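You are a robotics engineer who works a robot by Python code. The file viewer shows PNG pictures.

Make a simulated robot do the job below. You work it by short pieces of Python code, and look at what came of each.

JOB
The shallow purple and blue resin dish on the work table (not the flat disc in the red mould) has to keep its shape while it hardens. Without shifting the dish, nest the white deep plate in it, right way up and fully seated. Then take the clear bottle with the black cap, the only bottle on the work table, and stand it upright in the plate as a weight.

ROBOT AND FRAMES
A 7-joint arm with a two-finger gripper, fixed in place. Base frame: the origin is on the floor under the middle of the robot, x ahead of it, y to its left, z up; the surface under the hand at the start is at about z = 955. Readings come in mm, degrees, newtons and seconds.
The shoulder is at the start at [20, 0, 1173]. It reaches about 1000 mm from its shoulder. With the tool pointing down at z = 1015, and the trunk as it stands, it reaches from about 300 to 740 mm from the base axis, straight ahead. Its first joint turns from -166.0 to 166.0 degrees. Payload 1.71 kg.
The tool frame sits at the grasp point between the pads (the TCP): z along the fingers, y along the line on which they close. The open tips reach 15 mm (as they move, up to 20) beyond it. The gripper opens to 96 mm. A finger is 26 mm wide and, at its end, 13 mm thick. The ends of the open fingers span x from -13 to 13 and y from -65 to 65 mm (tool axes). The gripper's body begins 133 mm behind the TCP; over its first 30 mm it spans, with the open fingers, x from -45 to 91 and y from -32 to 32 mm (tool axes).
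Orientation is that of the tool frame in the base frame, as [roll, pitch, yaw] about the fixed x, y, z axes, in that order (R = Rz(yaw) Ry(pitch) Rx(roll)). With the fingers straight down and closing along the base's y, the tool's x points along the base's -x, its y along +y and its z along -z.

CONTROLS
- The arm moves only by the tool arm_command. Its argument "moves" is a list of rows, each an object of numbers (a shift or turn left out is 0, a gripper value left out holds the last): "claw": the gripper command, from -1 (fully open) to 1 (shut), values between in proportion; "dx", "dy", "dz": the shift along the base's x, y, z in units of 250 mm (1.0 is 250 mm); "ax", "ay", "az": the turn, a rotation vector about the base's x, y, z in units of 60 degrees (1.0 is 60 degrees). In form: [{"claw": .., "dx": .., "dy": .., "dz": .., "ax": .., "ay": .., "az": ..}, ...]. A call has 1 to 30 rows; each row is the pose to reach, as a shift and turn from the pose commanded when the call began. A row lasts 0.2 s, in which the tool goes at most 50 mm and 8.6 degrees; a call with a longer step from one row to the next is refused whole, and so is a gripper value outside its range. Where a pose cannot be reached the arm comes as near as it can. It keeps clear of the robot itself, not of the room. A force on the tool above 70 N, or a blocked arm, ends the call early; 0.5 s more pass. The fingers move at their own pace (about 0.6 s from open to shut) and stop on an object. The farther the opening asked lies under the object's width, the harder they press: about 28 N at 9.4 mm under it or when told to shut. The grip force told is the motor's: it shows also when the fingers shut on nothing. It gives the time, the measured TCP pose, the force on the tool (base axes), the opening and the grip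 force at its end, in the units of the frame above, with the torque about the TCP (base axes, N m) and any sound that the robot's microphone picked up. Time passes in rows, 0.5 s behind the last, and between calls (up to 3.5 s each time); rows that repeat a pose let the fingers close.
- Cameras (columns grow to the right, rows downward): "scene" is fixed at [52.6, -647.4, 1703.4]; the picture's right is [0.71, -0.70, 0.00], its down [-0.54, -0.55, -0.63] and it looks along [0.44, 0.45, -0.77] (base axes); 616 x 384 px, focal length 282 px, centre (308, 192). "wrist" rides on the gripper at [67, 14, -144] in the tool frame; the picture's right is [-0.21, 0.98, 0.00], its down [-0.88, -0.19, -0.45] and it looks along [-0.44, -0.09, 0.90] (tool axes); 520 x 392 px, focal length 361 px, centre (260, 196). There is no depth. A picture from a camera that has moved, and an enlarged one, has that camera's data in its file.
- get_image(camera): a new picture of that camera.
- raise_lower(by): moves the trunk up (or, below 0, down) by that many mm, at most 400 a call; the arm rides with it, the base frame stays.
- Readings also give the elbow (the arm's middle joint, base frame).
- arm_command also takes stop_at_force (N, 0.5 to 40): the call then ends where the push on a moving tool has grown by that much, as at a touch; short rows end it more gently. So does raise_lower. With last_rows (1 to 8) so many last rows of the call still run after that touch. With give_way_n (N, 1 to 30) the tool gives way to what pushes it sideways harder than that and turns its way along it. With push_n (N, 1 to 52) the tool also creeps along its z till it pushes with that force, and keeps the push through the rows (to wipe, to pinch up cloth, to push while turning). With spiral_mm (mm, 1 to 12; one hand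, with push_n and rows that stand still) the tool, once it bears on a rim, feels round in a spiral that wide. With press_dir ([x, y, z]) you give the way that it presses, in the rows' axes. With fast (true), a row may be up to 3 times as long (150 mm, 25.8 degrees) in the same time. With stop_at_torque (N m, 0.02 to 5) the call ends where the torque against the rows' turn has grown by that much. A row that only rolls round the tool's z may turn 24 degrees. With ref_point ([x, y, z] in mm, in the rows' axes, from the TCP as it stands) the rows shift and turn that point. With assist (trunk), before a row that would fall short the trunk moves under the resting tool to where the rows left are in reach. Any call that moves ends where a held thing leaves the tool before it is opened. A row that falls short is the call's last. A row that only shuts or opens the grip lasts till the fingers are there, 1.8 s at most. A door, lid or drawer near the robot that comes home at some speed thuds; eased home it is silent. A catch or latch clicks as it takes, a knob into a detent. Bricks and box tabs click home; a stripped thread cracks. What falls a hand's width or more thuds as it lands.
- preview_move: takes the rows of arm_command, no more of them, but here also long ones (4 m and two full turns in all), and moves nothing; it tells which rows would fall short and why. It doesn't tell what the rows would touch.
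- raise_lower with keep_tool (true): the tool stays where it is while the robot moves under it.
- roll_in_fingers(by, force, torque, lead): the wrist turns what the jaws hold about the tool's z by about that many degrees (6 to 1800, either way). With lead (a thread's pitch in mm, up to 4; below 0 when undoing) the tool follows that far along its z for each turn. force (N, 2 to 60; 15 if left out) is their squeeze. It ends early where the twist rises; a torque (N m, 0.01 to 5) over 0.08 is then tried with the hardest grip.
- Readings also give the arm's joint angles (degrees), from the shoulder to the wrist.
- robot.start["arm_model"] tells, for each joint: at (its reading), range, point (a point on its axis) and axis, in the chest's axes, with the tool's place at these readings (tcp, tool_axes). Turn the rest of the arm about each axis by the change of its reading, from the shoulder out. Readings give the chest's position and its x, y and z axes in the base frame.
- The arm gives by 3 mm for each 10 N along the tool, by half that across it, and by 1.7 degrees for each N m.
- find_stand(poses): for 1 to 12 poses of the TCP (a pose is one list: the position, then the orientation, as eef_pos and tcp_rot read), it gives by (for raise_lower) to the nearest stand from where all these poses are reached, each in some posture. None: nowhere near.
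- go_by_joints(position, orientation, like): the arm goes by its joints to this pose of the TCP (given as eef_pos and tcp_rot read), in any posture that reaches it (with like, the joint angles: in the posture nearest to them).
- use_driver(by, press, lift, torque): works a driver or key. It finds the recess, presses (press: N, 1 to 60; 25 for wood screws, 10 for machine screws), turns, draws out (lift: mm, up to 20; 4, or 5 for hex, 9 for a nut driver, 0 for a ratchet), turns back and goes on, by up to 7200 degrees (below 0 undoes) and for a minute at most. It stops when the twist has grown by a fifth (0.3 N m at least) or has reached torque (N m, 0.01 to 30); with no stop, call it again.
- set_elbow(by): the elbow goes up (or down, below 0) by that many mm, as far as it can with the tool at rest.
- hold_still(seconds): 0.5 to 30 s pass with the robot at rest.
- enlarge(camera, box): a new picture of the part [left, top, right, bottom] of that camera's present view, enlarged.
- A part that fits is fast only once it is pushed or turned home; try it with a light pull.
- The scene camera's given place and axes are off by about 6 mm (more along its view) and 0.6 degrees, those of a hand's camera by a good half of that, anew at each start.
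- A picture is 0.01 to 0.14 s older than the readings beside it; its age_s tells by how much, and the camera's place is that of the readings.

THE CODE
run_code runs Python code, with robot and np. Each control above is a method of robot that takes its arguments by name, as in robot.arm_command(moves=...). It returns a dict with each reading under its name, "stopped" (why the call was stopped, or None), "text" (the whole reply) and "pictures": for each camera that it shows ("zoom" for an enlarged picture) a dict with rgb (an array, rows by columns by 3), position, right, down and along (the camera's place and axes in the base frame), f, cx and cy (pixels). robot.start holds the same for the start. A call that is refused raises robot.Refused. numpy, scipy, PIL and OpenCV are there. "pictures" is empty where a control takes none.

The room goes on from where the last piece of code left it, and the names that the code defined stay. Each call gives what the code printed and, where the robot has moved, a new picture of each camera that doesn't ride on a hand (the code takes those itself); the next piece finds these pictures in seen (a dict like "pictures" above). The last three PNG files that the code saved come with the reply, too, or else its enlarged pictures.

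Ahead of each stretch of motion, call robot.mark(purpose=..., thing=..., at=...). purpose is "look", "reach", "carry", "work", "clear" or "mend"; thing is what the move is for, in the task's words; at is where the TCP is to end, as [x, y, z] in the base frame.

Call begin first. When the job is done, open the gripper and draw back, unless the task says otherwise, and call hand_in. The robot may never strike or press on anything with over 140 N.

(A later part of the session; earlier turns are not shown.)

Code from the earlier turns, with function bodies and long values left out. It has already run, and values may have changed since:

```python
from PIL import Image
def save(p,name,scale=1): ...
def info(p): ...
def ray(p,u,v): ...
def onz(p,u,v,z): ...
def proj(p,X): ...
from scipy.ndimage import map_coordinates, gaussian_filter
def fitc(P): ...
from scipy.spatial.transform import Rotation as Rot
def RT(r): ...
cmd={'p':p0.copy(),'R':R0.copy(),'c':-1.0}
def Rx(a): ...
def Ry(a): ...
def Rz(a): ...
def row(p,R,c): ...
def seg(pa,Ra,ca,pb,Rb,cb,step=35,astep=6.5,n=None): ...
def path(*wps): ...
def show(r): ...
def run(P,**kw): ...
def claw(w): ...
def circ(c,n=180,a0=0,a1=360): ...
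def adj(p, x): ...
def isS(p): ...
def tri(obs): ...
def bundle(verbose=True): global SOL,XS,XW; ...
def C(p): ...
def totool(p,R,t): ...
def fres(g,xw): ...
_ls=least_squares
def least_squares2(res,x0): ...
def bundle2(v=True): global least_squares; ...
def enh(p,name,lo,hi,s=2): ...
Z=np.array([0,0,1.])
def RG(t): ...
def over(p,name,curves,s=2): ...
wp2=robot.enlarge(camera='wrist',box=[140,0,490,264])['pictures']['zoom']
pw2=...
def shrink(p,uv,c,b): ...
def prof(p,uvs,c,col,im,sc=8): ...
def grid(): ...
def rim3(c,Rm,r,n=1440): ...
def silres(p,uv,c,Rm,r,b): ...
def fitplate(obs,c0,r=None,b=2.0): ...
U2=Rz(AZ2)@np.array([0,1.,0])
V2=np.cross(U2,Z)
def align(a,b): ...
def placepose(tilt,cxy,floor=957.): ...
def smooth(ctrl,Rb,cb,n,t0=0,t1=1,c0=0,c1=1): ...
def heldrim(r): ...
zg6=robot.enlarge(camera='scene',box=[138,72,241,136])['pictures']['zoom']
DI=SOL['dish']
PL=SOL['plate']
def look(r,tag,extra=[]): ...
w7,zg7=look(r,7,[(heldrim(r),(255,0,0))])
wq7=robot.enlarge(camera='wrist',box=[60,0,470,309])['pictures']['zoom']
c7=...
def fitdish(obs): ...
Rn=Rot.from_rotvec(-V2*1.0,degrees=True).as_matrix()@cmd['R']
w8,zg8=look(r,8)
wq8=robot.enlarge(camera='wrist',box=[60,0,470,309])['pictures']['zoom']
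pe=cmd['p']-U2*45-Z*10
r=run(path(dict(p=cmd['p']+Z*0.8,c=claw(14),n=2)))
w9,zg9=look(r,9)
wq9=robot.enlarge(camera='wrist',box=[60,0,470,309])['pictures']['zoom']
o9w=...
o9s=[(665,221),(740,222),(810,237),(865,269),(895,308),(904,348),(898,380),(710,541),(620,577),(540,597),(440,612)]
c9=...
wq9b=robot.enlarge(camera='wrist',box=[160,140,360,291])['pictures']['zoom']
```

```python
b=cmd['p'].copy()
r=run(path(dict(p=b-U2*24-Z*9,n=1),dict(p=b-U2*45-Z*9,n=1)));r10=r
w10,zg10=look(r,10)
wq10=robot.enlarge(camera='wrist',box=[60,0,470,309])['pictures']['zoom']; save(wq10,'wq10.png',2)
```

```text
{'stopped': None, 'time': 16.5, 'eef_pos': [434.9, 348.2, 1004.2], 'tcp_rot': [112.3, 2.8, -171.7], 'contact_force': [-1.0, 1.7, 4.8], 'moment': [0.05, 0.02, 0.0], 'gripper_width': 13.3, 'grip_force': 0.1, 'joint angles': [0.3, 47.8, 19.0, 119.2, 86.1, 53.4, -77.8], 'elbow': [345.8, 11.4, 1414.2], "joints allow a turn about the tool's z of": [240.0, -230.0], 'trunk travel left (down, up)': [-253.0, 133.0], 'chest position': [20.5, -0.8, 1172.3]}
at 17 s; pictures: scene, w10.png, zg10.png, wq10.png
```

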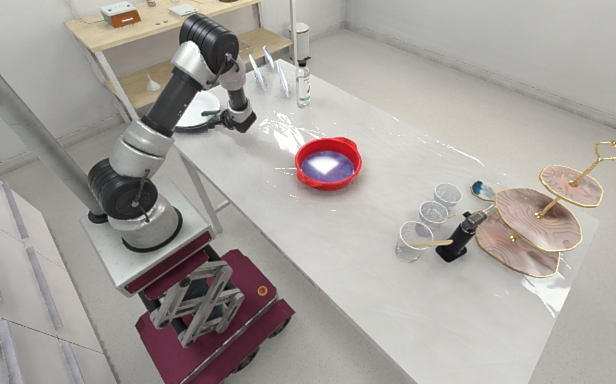

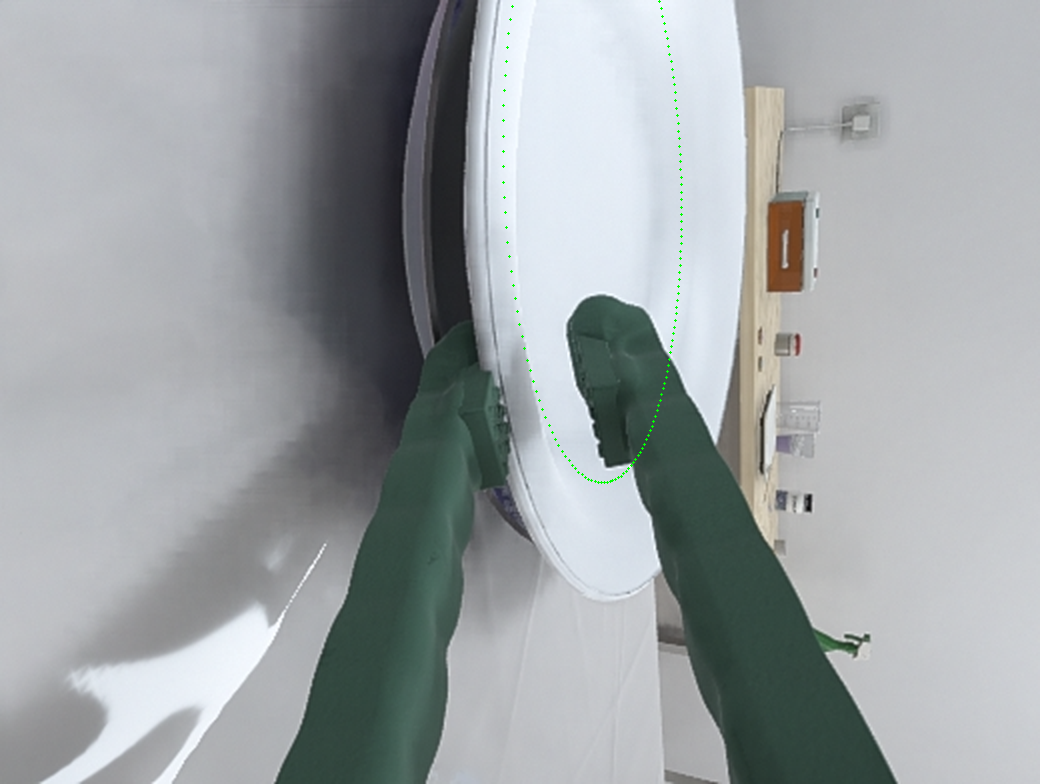

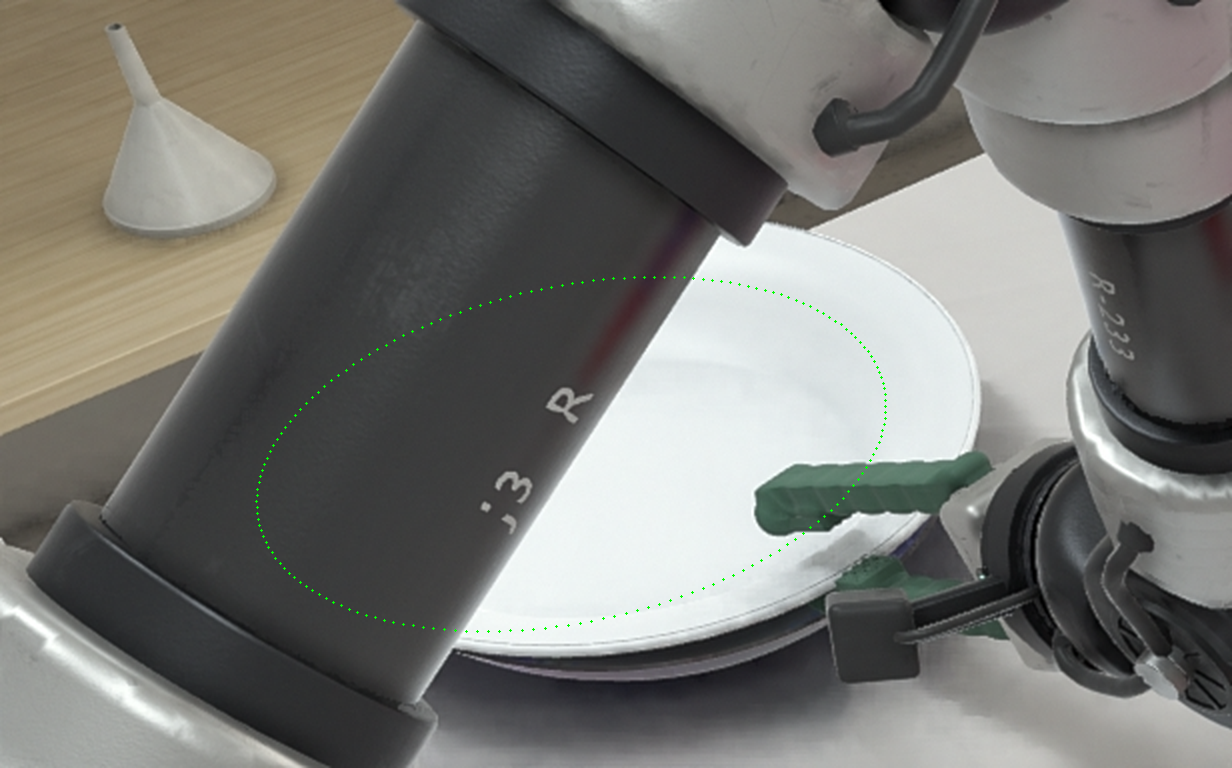

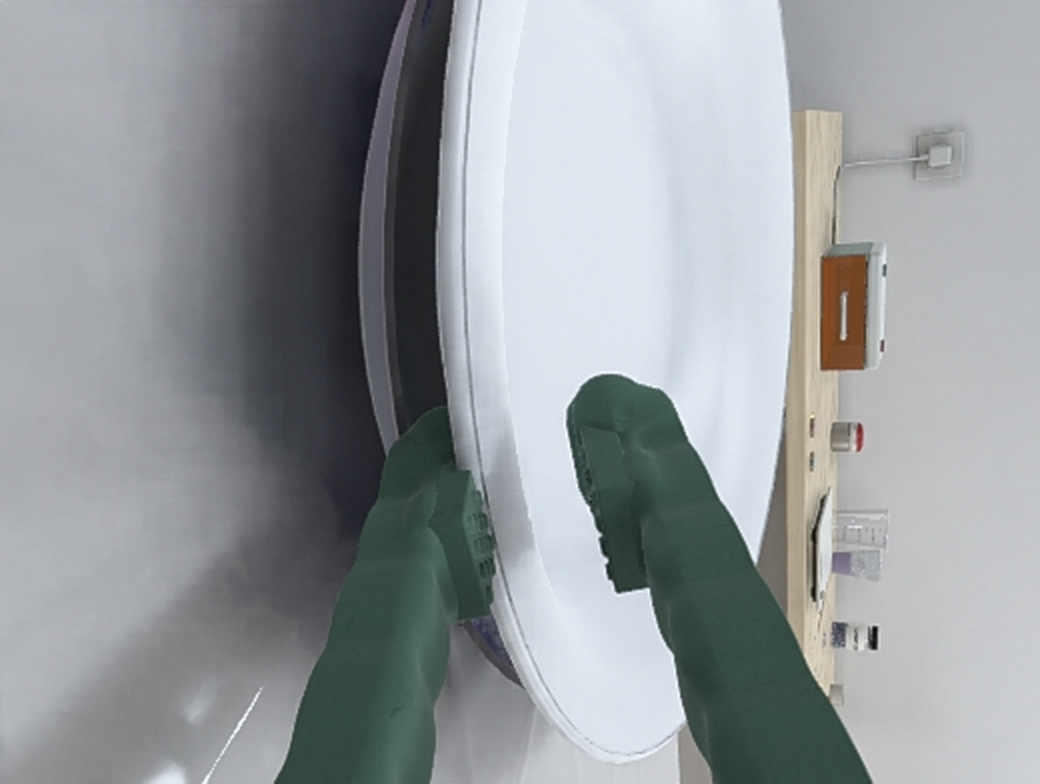

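```python
o10w=[(454,5),(444,100),(438,220),(443,360),(462,470),(500,630),(532,705),(575,750),(618,764),(660,748),(680,730),(762,560),(783,440),(793,300),(793,180),(786,60),(780,10)]
o10s=[(770,223),(830,240),(900,276),(950,322),(977,372),(981,410),(972,445),(820,598),(730,632),(640,651),(550,657),(470,650)]
for o in([(wq10,o10w)],[(wq10,o10w),(zg10,o10s)]):
    c10,M10=fitplate(o,c9-U2*44)
    F=rim3(c10-35*M10[:,2],M10,72,360);print('base centre',c10-35*M10[:,2],'lowest',F[F[:,2].argmin()])
wq10b=robot.enlarge(camera='wrist',box=[160,140,360,291])['pictures']['zoom']; save(wq10b,'wq10b.png',2)
wq10c=robot.enlarge(camera='wrist',box=[120,0,360,181])['pictures']['zoom']; save(wq10c,'wq10c.png',2)
zz=robot.enlarge(camera='scene',box=[165,105,235,149])['pictures']['zoom']; save(zz,'zz.png',2)
```

```text
fit [4.1835e+02 4.6393e+02 1.0053e+03 4.5600e+00 3.4000e-01] rms 0.48
base centre [418.14403279 466.71692374 970.4097577 ] lowest [423.14936479 395.12107333 964.66686169]
fit [4.1531e+02 4.5974e+02 1.0066e+03 4.1100e+00 5.7000e-01] rms 0.65
base centre [414.96183765 462.25111841 971.69271115] lowest [424.95616335 391.13903038 966.47884595]
at 17 s; pictures: wq10b.png, wq10c.png, zz.png
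```

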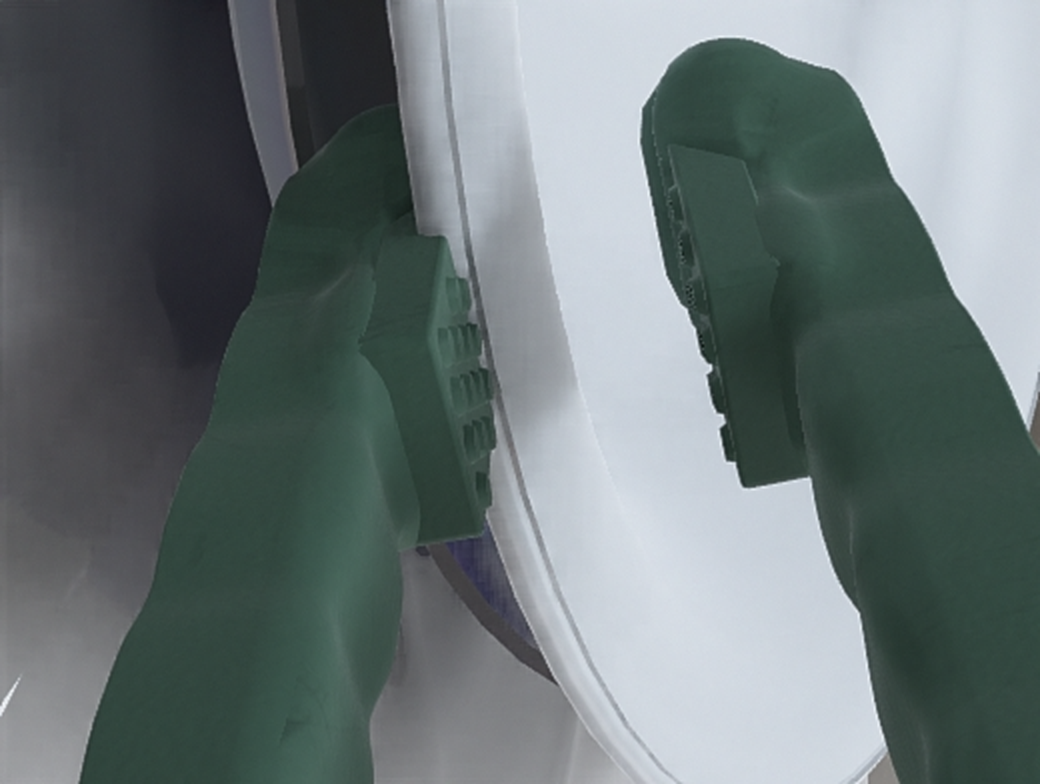

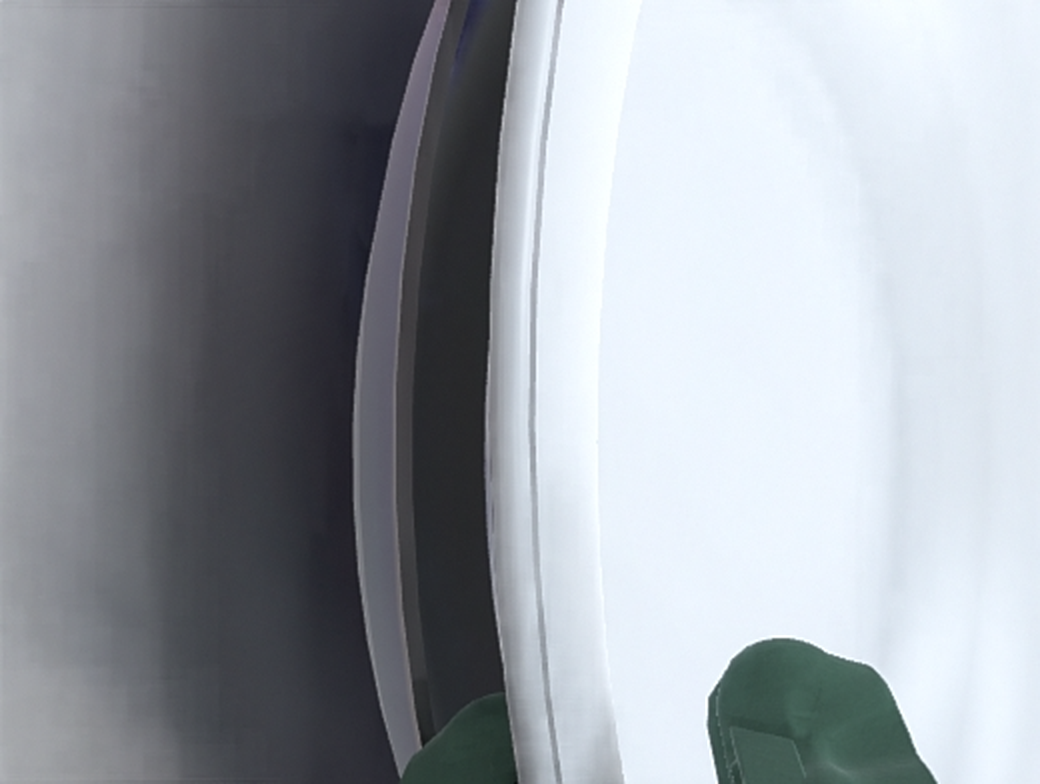

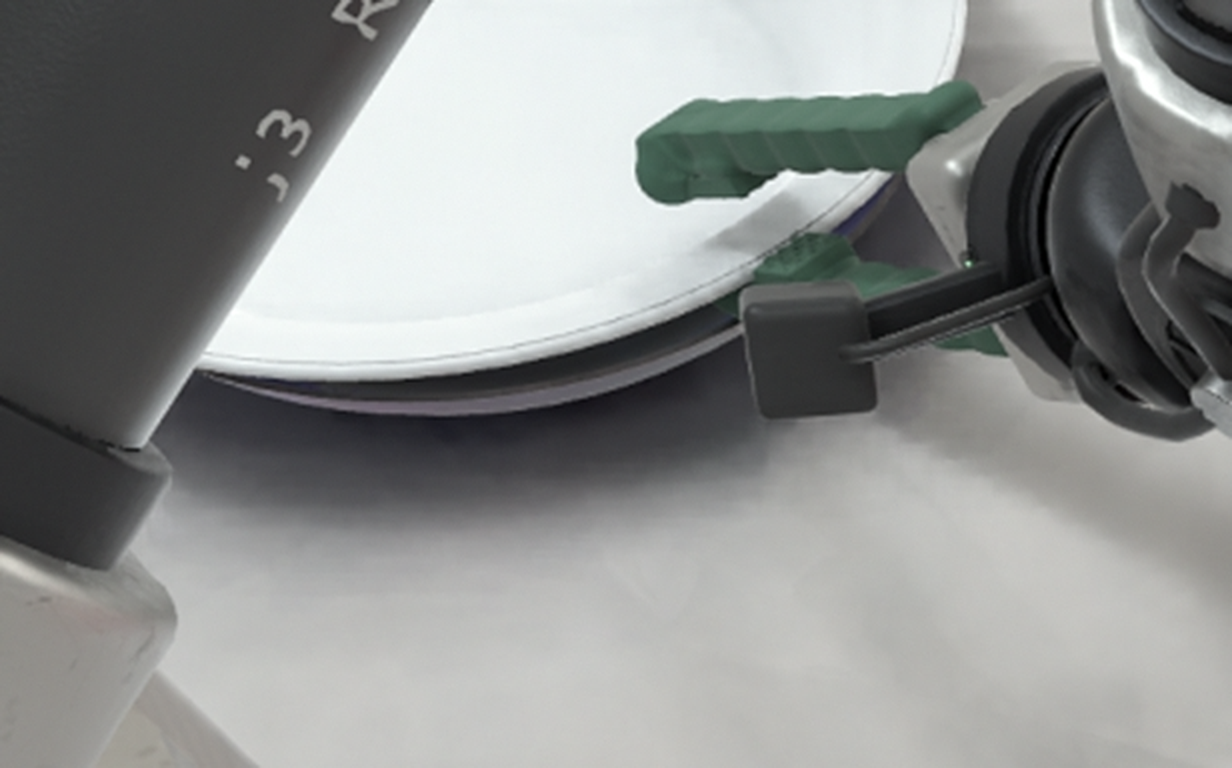

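```python
b9=b.copy()
robot.mark(purpose='mend',thing='purple and blue resin dish',at=b9.round(0).tolist())
r=run(path(dict(p=b9-U2*12-Z*7.5,step=4)),stop_at_force=14);r11=r
w11,zg11=look(r,11)
wq11=robot.enlarge(camera='wrist',box=[60,0,470,309])['pictures']['zoom']; save(wq11,'wq11.png',2)
```

```text
{'stopped': None, 'time': 18.7, 'eef_pos': [429.9, 380.2, 1000.8], 'tcp_rot': [112.5, 2.7, -171.7], 'contact_force': [0.3, -0.1, 0.3], 'moment': [-0.01, -0.02, 0.02], 'gripper_width': 14.2, 'grip_force': 0.1, 'joint angles': [-2.5, 48.5, 20.6, 118.1, 89.3, 50.9, -77.7], 'elbow': [342.5, 27.8, 1412.5], "joints allow a turn about the tool's z of": [240.0, -230.0], 'trunk travel left (down, up)': [-253.0, 133.0], 'chest position': [20.8, -0.5, 1172.3]}
at 19 s; pictures: scene, w11.png, zg11.png, wq11.png
```

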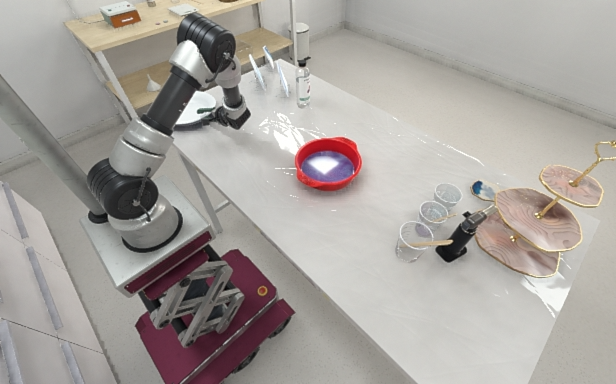

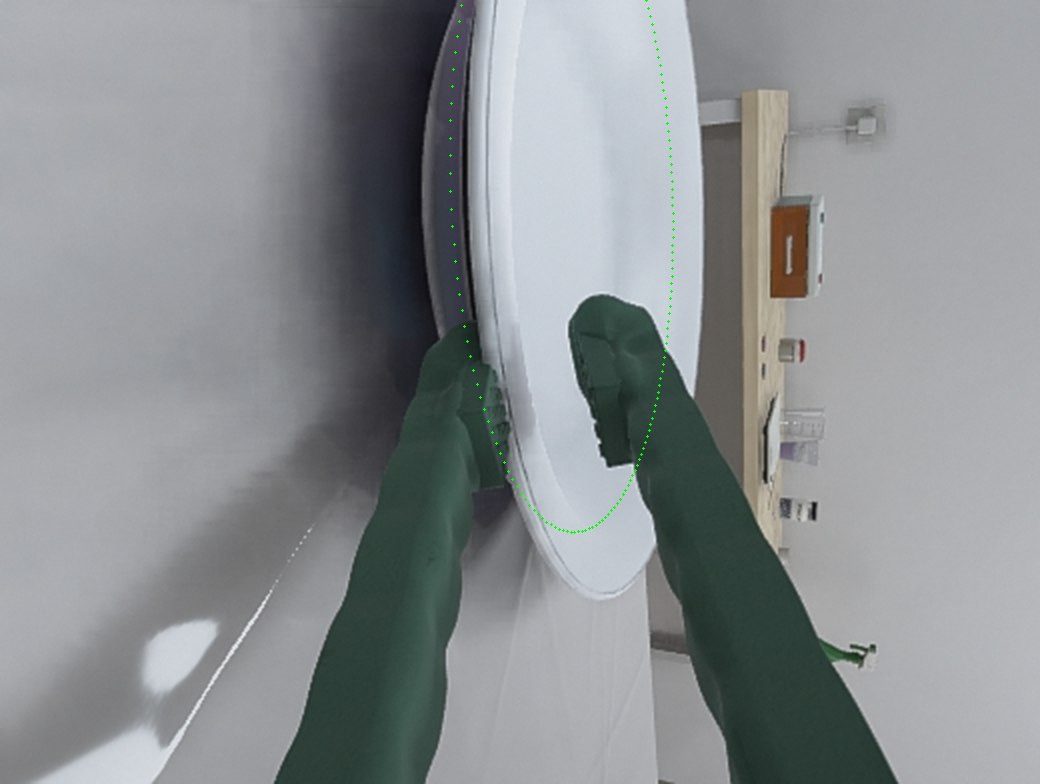

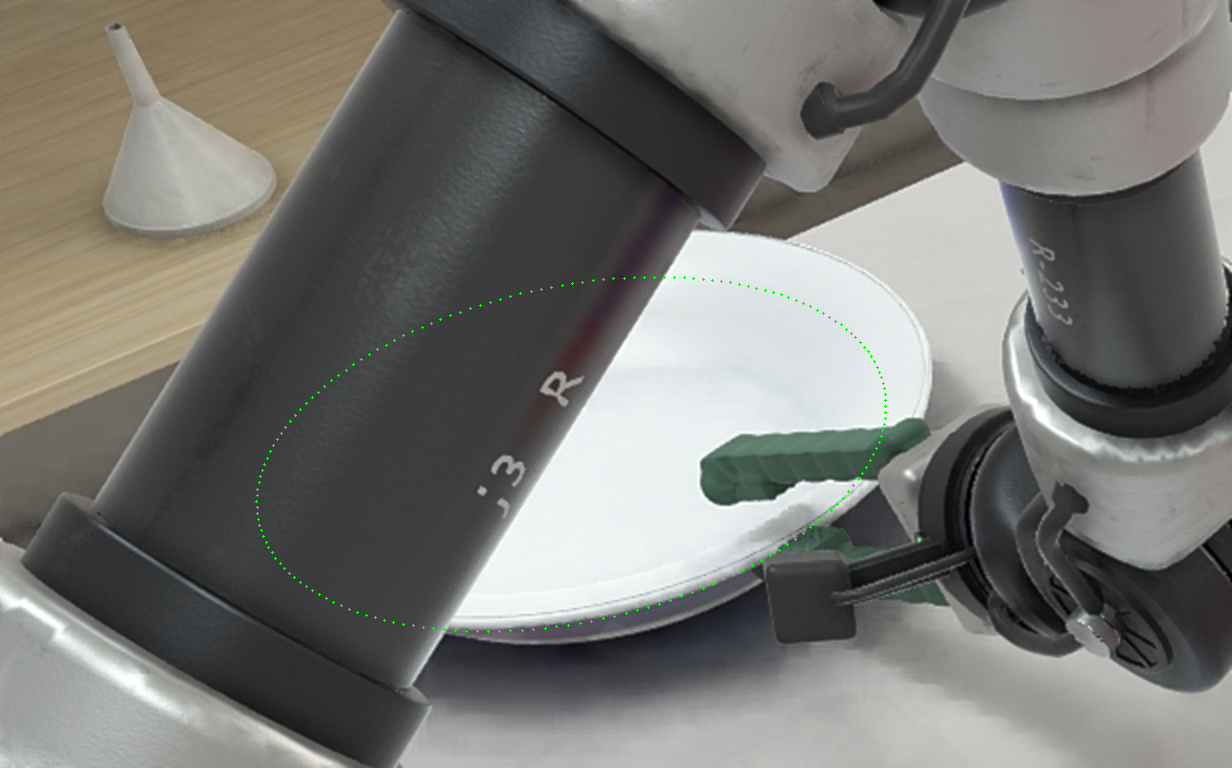

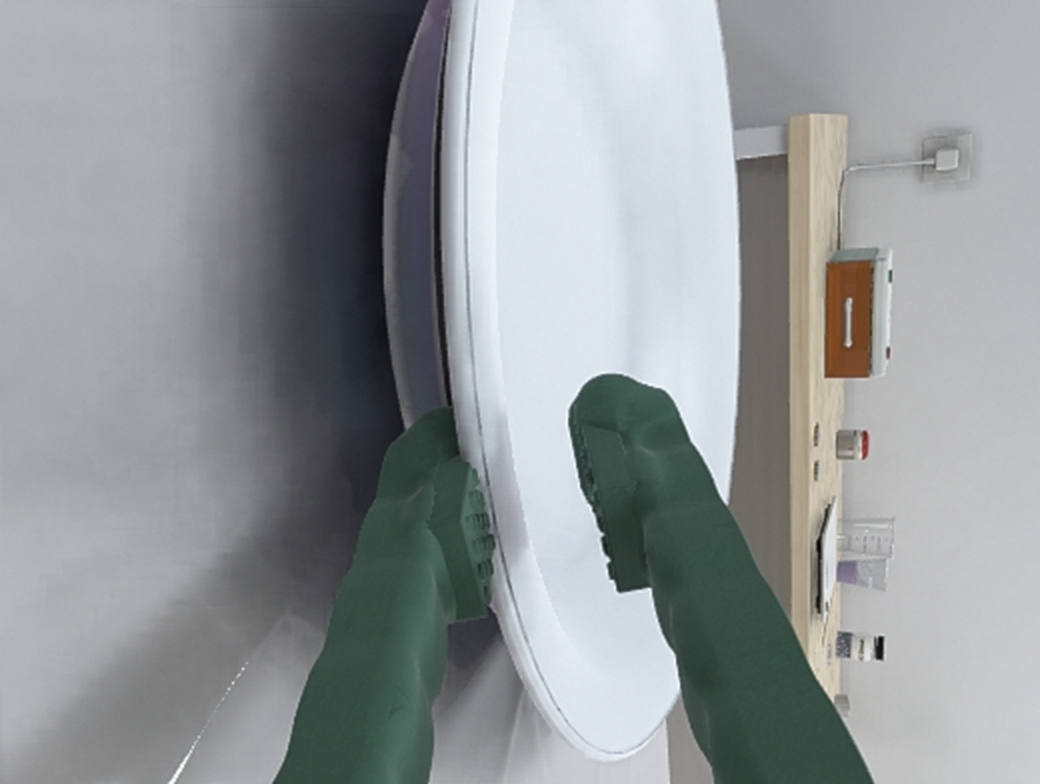

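```python
o11w=[(453,5),(445,100),(442,220),(449,360),(468,470),(500,630),(533,703),(570,747),(610,761),(642,747),(665,722),(733,480),(740,380),(741,260),(734,140),(720,10)]
o11s=[(705,231),(770,237),(840,257),(895,294),(924,335),(933,372),(927,410),(740,573),(650,607),(560,625),(460,631)]
for o in([(wq11,o11w)],[(wq11,o11w),(zg11,o11s)]):
    c11,M11=fitplate(o,c9-U2*12)
    F=rim3(c11-35*M11[:,2],M11,72,360);print('base centre',c11-35*M11[:,2],'lowest',F[F[:,2].argmin()])
def crop(p,box,s,gam=0.6):
    a=(255*(p['rgb']/255.)**gam).astype(np.uint8)
    return np.array(Image.fromarray(a).crop(box).resize(((box[2]-box[0])*s,(box[3]-box[1])*s),Image.LANCZOS))
Image.fromarray(np.vstack([crop(p,(200,275,400,335),6) for p in(zg6,zg9,zg11)])).save('cmp.png')
wq11c=robot.enlarge(camera='wrist',box=[120,0,360,181])['pictures']['zoom']; over(wq11c,'wq11c.png',[(circ(DI),(0,255,0))])
wq11b=robot.enlarge(camera='wrist',box=[160,140,360,291])['pictures']['zoom']; over(wq11b,'wq11b.png',[(circ(DI),(0,255,0))])
```

```text
fit [ 4.1710e+02  4.9794e+02  9.9326e+02 -5.8000e-01 -1.0000e-01] rms 0.32
base centre [417.15782257 497.58692014 958.26211909] lowest [404.65579457 568.4893913  957.52803545]
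fit [ 4.1391e+02  4.9263e+02  9.9475e+02 -9.3000e-01 -1.3000e-01] rms 0.79
base centre [413.98381901 492.06382874 959.75760551] lowest [403.96464173 563.35359389 958.58054504]
at 19 s; pictures: cmp.png, wq11c.png, wq11b.png
```

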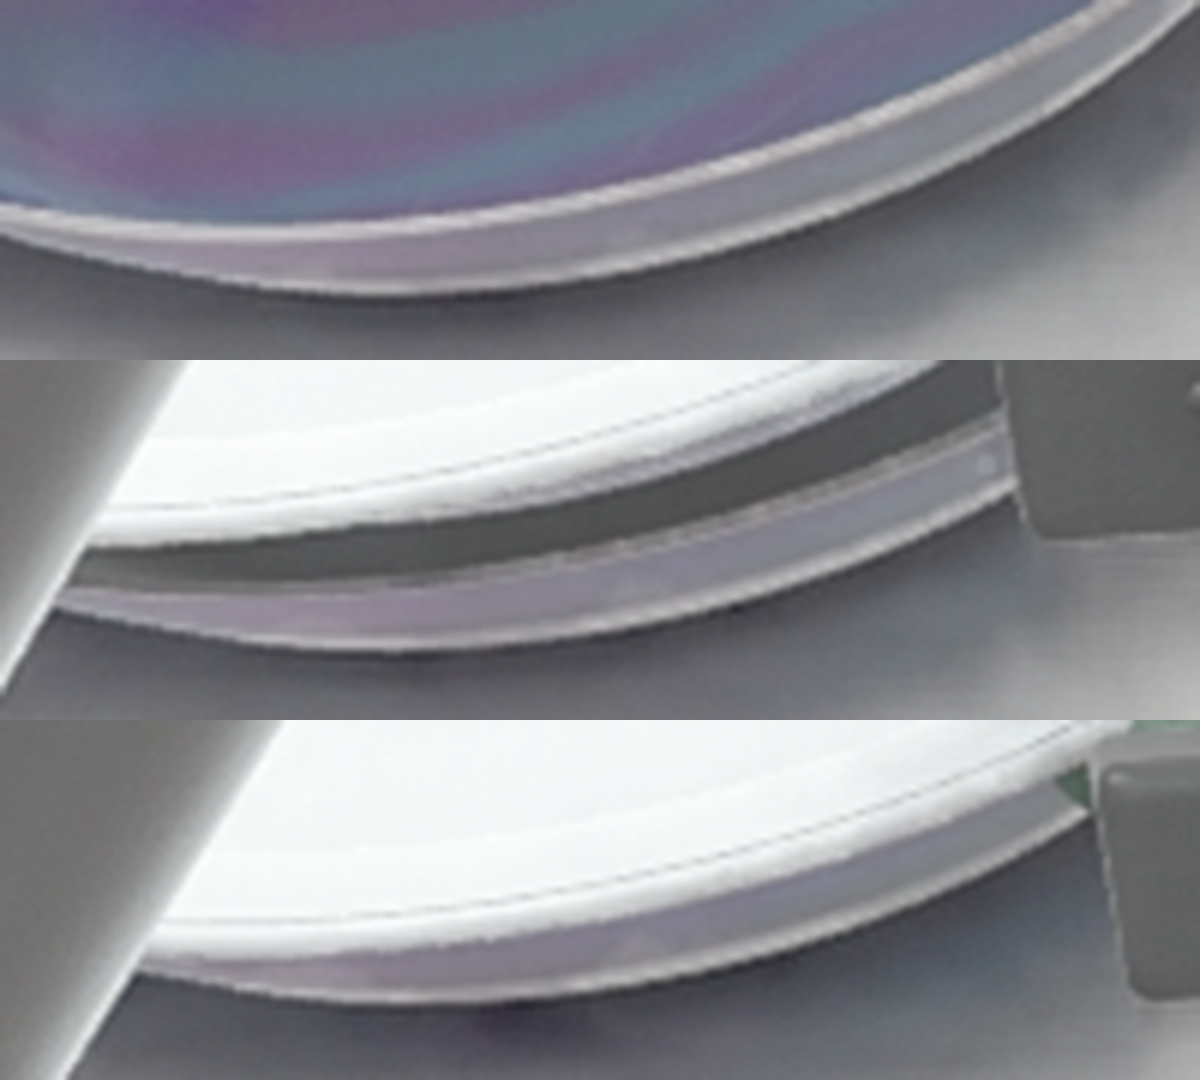

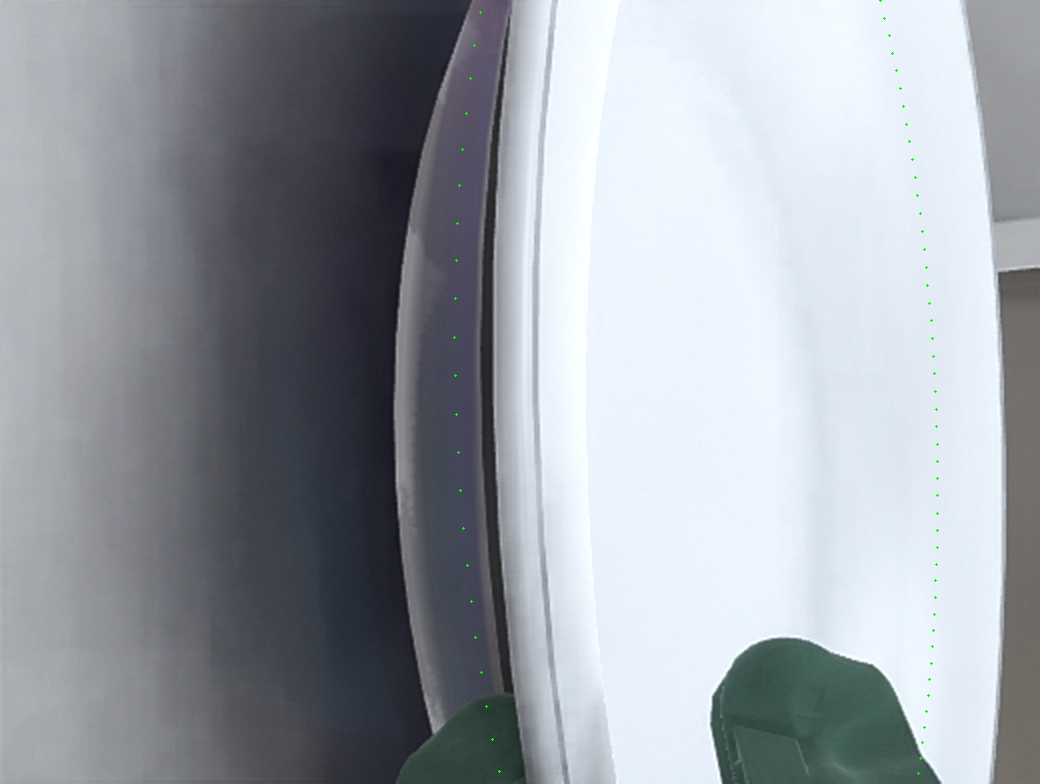

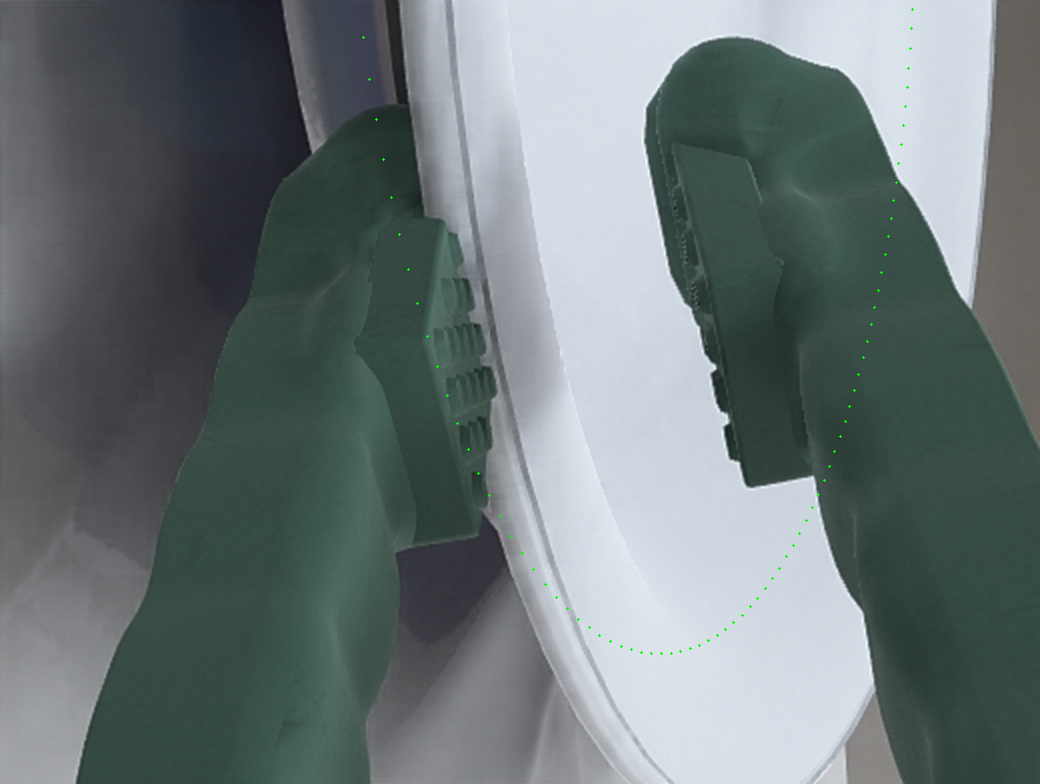

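```python
def edges(p,P,half=5,sign=-1,sig=0.7):
    # strongest edge along the outward normal of projected curve P (closed circle); sign=-1: bright inside, dark outside
    q=C(p);I=proj(q,P);m=I.mean(0);G=gaussian_filter(p['rgb'].astype(float).mean(2),sig);out=[]
    for i in range(len(I)):
        t=I[(i+1)%len(I)]-I[i-1];n=np.array([t[1],-t[0]])/np.linalg.norm(t)
        if n@(m-I[i])>0:n=-n
        s=np.arange(-half,half+.01,.1);X=I[i]+np.outer(s,n)
        if X.min()<1 or X[:,0].max()>G.shape[1]-2 or X[:,1].max()>G.shape[0]-2: out.append([np.nan]*3);continue
        v=map_coordinates(G,[X[:,1]-.5,X[:,0]-.5],order=3);d=np.gradient(v)*10;d=np.abs(d) if sign==0 else sign*d;k=d.argmax();out.append([*X[k],d[k]])
    return np.array(out)
def basefit(p,x0,x1,c0,ymin=0):
    E=edges(p,circ([c0[0],c0[1],955,89.5],240),half=4);I=proj(C(p),circ([c0[0],c0[1],955,89.5],240))
    ok=(E[:,0]>x0)&(E[:,0]<x1)&(I[:,1]>I[:,1].mean());uv=E[ok,:2]
    s=_ls(lambda x:silres(p,uv,np.r_[x,955],np.eye(3),89.5,0),np.array(c0[:2]),loss='soft_l1',f_scale=.2)
    return np.round(s.x,1),len(uv),np.sqrt((s.fun**2).mean()).round(2)
for n,p in [('6',zg6),('7',zg7),('8',zg8),('9',zg9),('11',zg11)]: print(n,basefit(p,240,358,DI))
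print(basefit(zg11,243,375,DI+[4,4,0,0]),basefit(zg6,240,372,DI))
fitdish([(wq11c,[(508,10),(492,130),(480,270),(476,400),(479,520),(493,670)])])
```

```text
6 (array([412.3, 502.8]), 37, np.float64(0.09))
7 (array([412.3, 502.8]), 37, np.float64(0.08))
8 (array([412.3, 502.8]), 37, np.float64(0.08))
9 (array([412.4, 503.7]), 37, np.float64(0.07))
11 (array([415.4, 502.6]), 37, np.float64(0.07))
(array([415.3, 502.7]), 41, np.float64(0.08)) (array([412.2, 502.8]), 42, np.float64(0.08))
dish [416.8 504.5 979.9] 0.15
at 19 s; pictures: none, as the robot has not moved
```

```python
robot.mark(purpose='clear',thing='white deep plate',at=(cmd['p']-U2*34).round(0).tolist())
r=run(path(dict(p=cmd['p']-U2*1.5,c=claw(27),n=3)));r12=r
w12,zg12=look(r,12)
wq12=robot.enlarge(camera='wrist',box=[60,0,470,309])['pictures']['zoom']; save(wq12,'wq12.png',2)
wq12b=robot.enlarge(camera='wrist',box=[160,140,360,291])['pictures']['zoom']; save(wq12b,'wq12b.png',2)
print(basefit(zg12,250,370,DI+[3,0,0,0]))
```

```text
{'stopped': None, 'time': 20.2, 'eef_pos': [430.8, 376.7, 1004.2], 'tcp_rot': [112.5, 2.8, -171.9], 'contact_force': [0.5, -0.1, -0.5], 'moment': [-0.01, -0.04, 0.04], 'gripper_width': 26.5, 'grip_force': 0.1, 'joint angles': [-2.3, 48.3, 20.6, 118.4, 89.3, 51.0, -77.9], 'elbow': [344.7, 25.9, 1409.5], "joints allow a turn about the tool's z of": [240.0, -230.0], 'trunk travel left (down, up)': [-253.0, 133.0], 'chest position': [20.8, -0.5, 1172.3]}
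(array([415.2, 503.1]), 38, np.float64(0.07))
at 20 s; pictures: scene, zg12.png, wq12.png, wq12b.png
```

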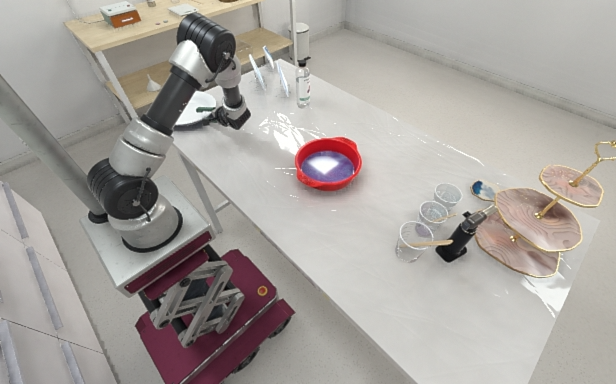

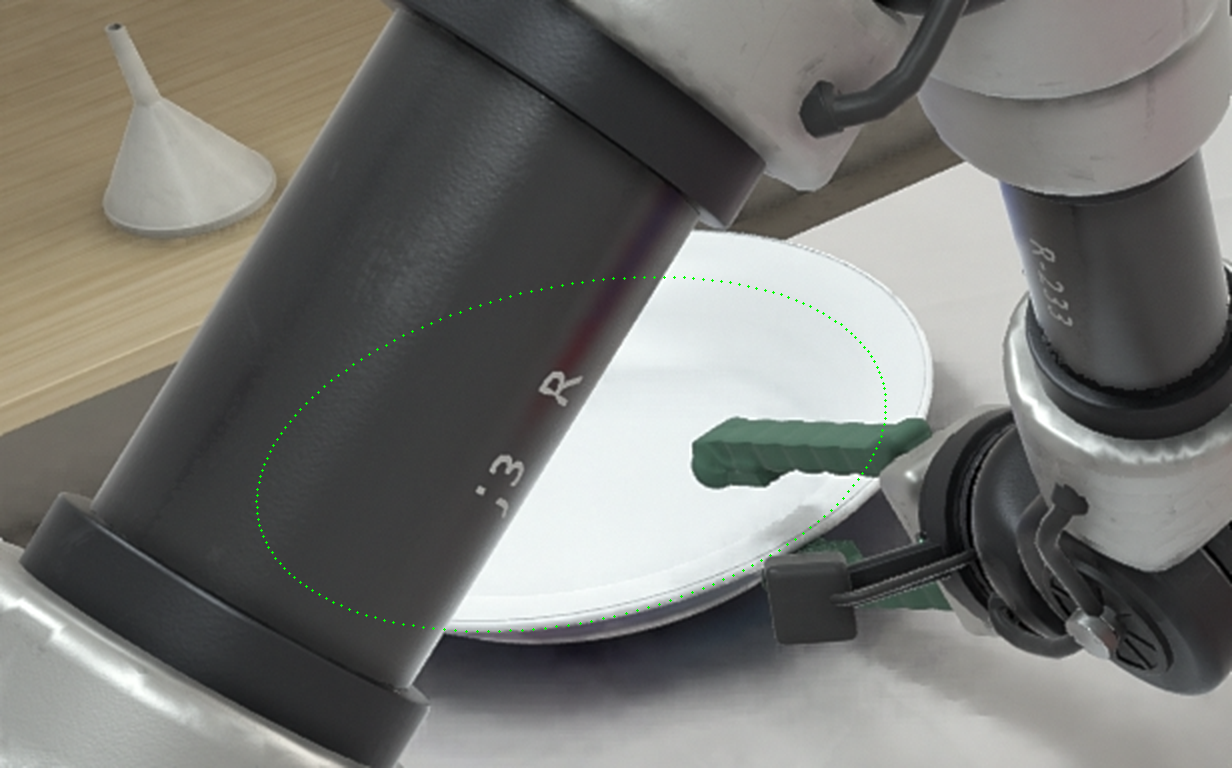

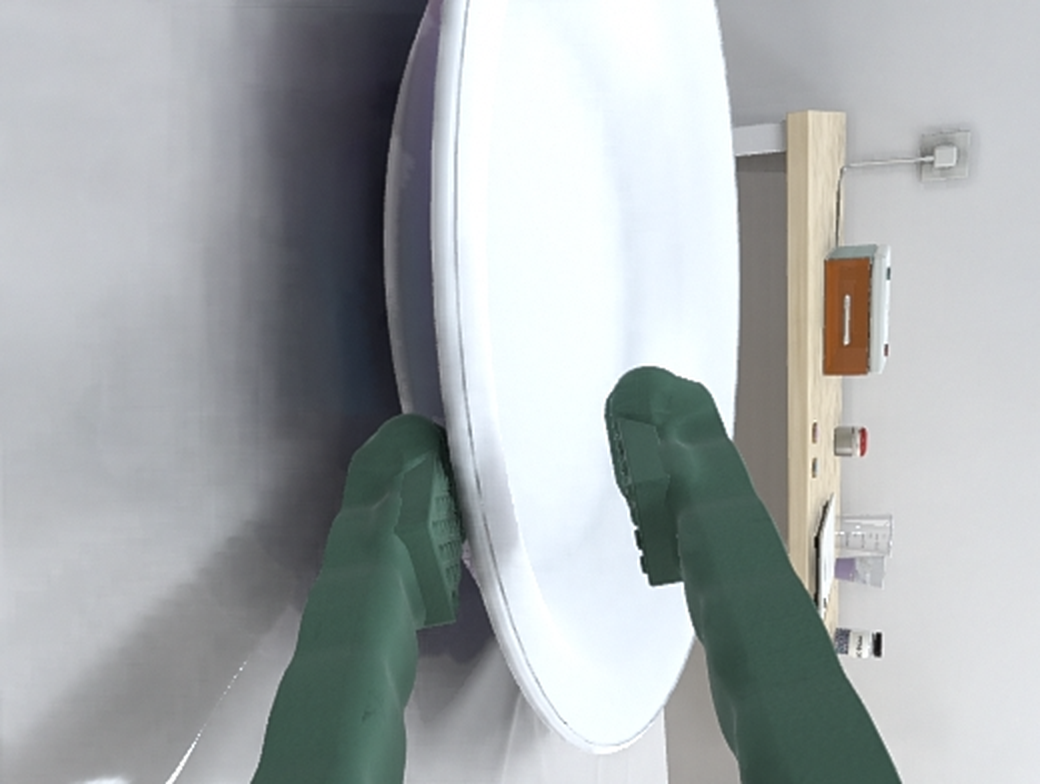

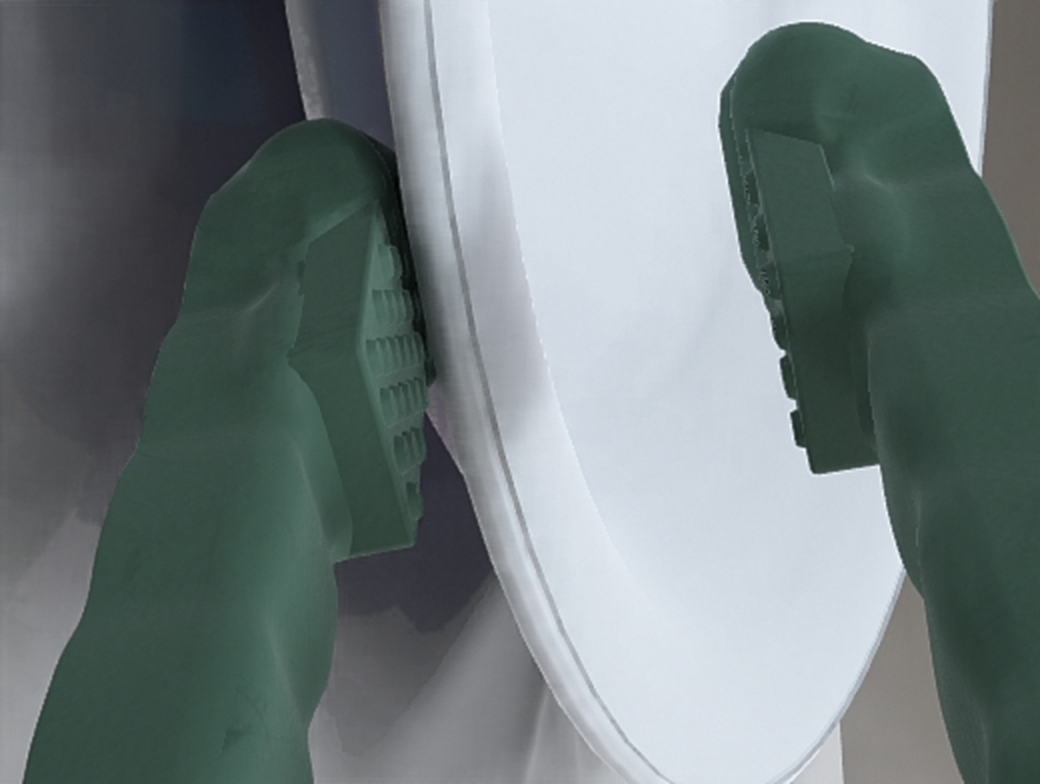

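```python
o12w=[(442,5),(434,100),(431,220),(440,360),(458,490),(494,630),(527,698),(562,740),(602,754),(636,740),(665,708),(733,470),(739,380),(740,260),(734,140),(720,10)]
o12s=[(705,231),(770,237),(840,257),(895,294),(924,335),(933,372),(927,412),(740,579),(650,611),(560,629),(460,634)]
for o in([(wq12,o12w)],[(wq12,o12w),(zg12,o12s)]):
    c12,M12=fitplate(o,c11)
print(basefit(wq12,0,1000,DI+[3,0,0,0]) if False else '')
def basefit_w(p,uv):
    s=_ls(lambda x:silres(p,np.array(uv)/2,np.r_[x,955],np.eye(3),89.5,0),DI[:2]);return np.round(s.x,1),np.sqrt((s.fun**2).mean()).round(2)
print(basefit_w(wq12,[(428,8),(408,60),(392,130),(384,230),(388,330),(402,410)]),basefit_w(wq9,[(367,10),(349,65),(333,140),(325,240),(331,340),(350,430),(372,492)]),basefit_w(wq7,[(360,8),(340,70),(323,150),(315,250),(321,350),(340,445),(380,545)]))
print(fitplate([(wp2,pw2*2)],PL[:3])[0],PL)
```

```text
fit [ 4.1701e+02  4.9468e+02  9.9271e+02 -7.0000e-02 -1.6000e-01] rms 0.31
fit [ 4.1444e+02  4.9177e+02  9.9375e+02 -3.5000e-01 -2.6000e-01] rms 0.4

(array([415.7, 503.9]), np.float64(0.14)) (array([409.8, 505.7]), np.float64(0.31)) (array([409.1, 505.1]), np.float64(0.66))
fit [ 3.8851e+02  1.2095e+02  9.8693e+02 -7.0000e-02  1.1000e-01] rms 0.21
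[388.51386734 120.94638137 986.9346833 ] [387.84852244 120.41355008 987.45876656 123.31953882]
at 20 s; pictures: none, as the robot has not moved
```

```python
b12=cmd['p'].copy()
robot.mark(purpose='mend',thing='white deep plate',at=(b12-U2*13+Z*12.5).round(0).tolist())
r=run(path(dict(p=b12-U2*24,step=9),dict(p=b12-U2*29+Z*5,n=1),dict(p=b12-U2*28+Z*12.5,n=1),dict(p=b12-U2*17+Z*12.5,step=2.8)));r13=r
w13,zg13=look(r,13)
wq13=robot.enlarge(camera='wrist',box=[60,0,470,309])['pictures']['zoom']; save(wq13,'wq13.png',2)
wq13b=robot.enlarge(camera='wrist',box=[160,140,360,291])['pictures']['zoom']; save(wq13b,'wq13b.png',2)
print(basefit(zg13,250,370,DI+[3,0,0,0]))
```

```text
{'stopped': None, 'time': 22.5, 'eef_pos': [431.4, 360.1, 1015.4], 'tcp_rot': [112.5, 2.8, -171.9], 'contact_force': [-0.3, -0.3, 0.6], 'moment': [0.02, 0.02, -0.02], 'gripper_width': 26.5, 'grip_force': 0.0, 'joint angles': [-0.4, 46.2, 20.1, 119.4, 86.9, 52.4, -76.2], 'elbow': [336.0, 14.5, 1423.4], "joints allow a turn about the tool's z of": [240.0, -100.0], 'trunk travel left (down, up)': [-253.0, 133.0], 'chest position': [20.7, -0.6, 1172.3]}
(array([415.3, 503.1]), 38, np.float64(0.07))
at 22 s; pictures: scene, zg13.png, wq13.png, wq13b.png
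```

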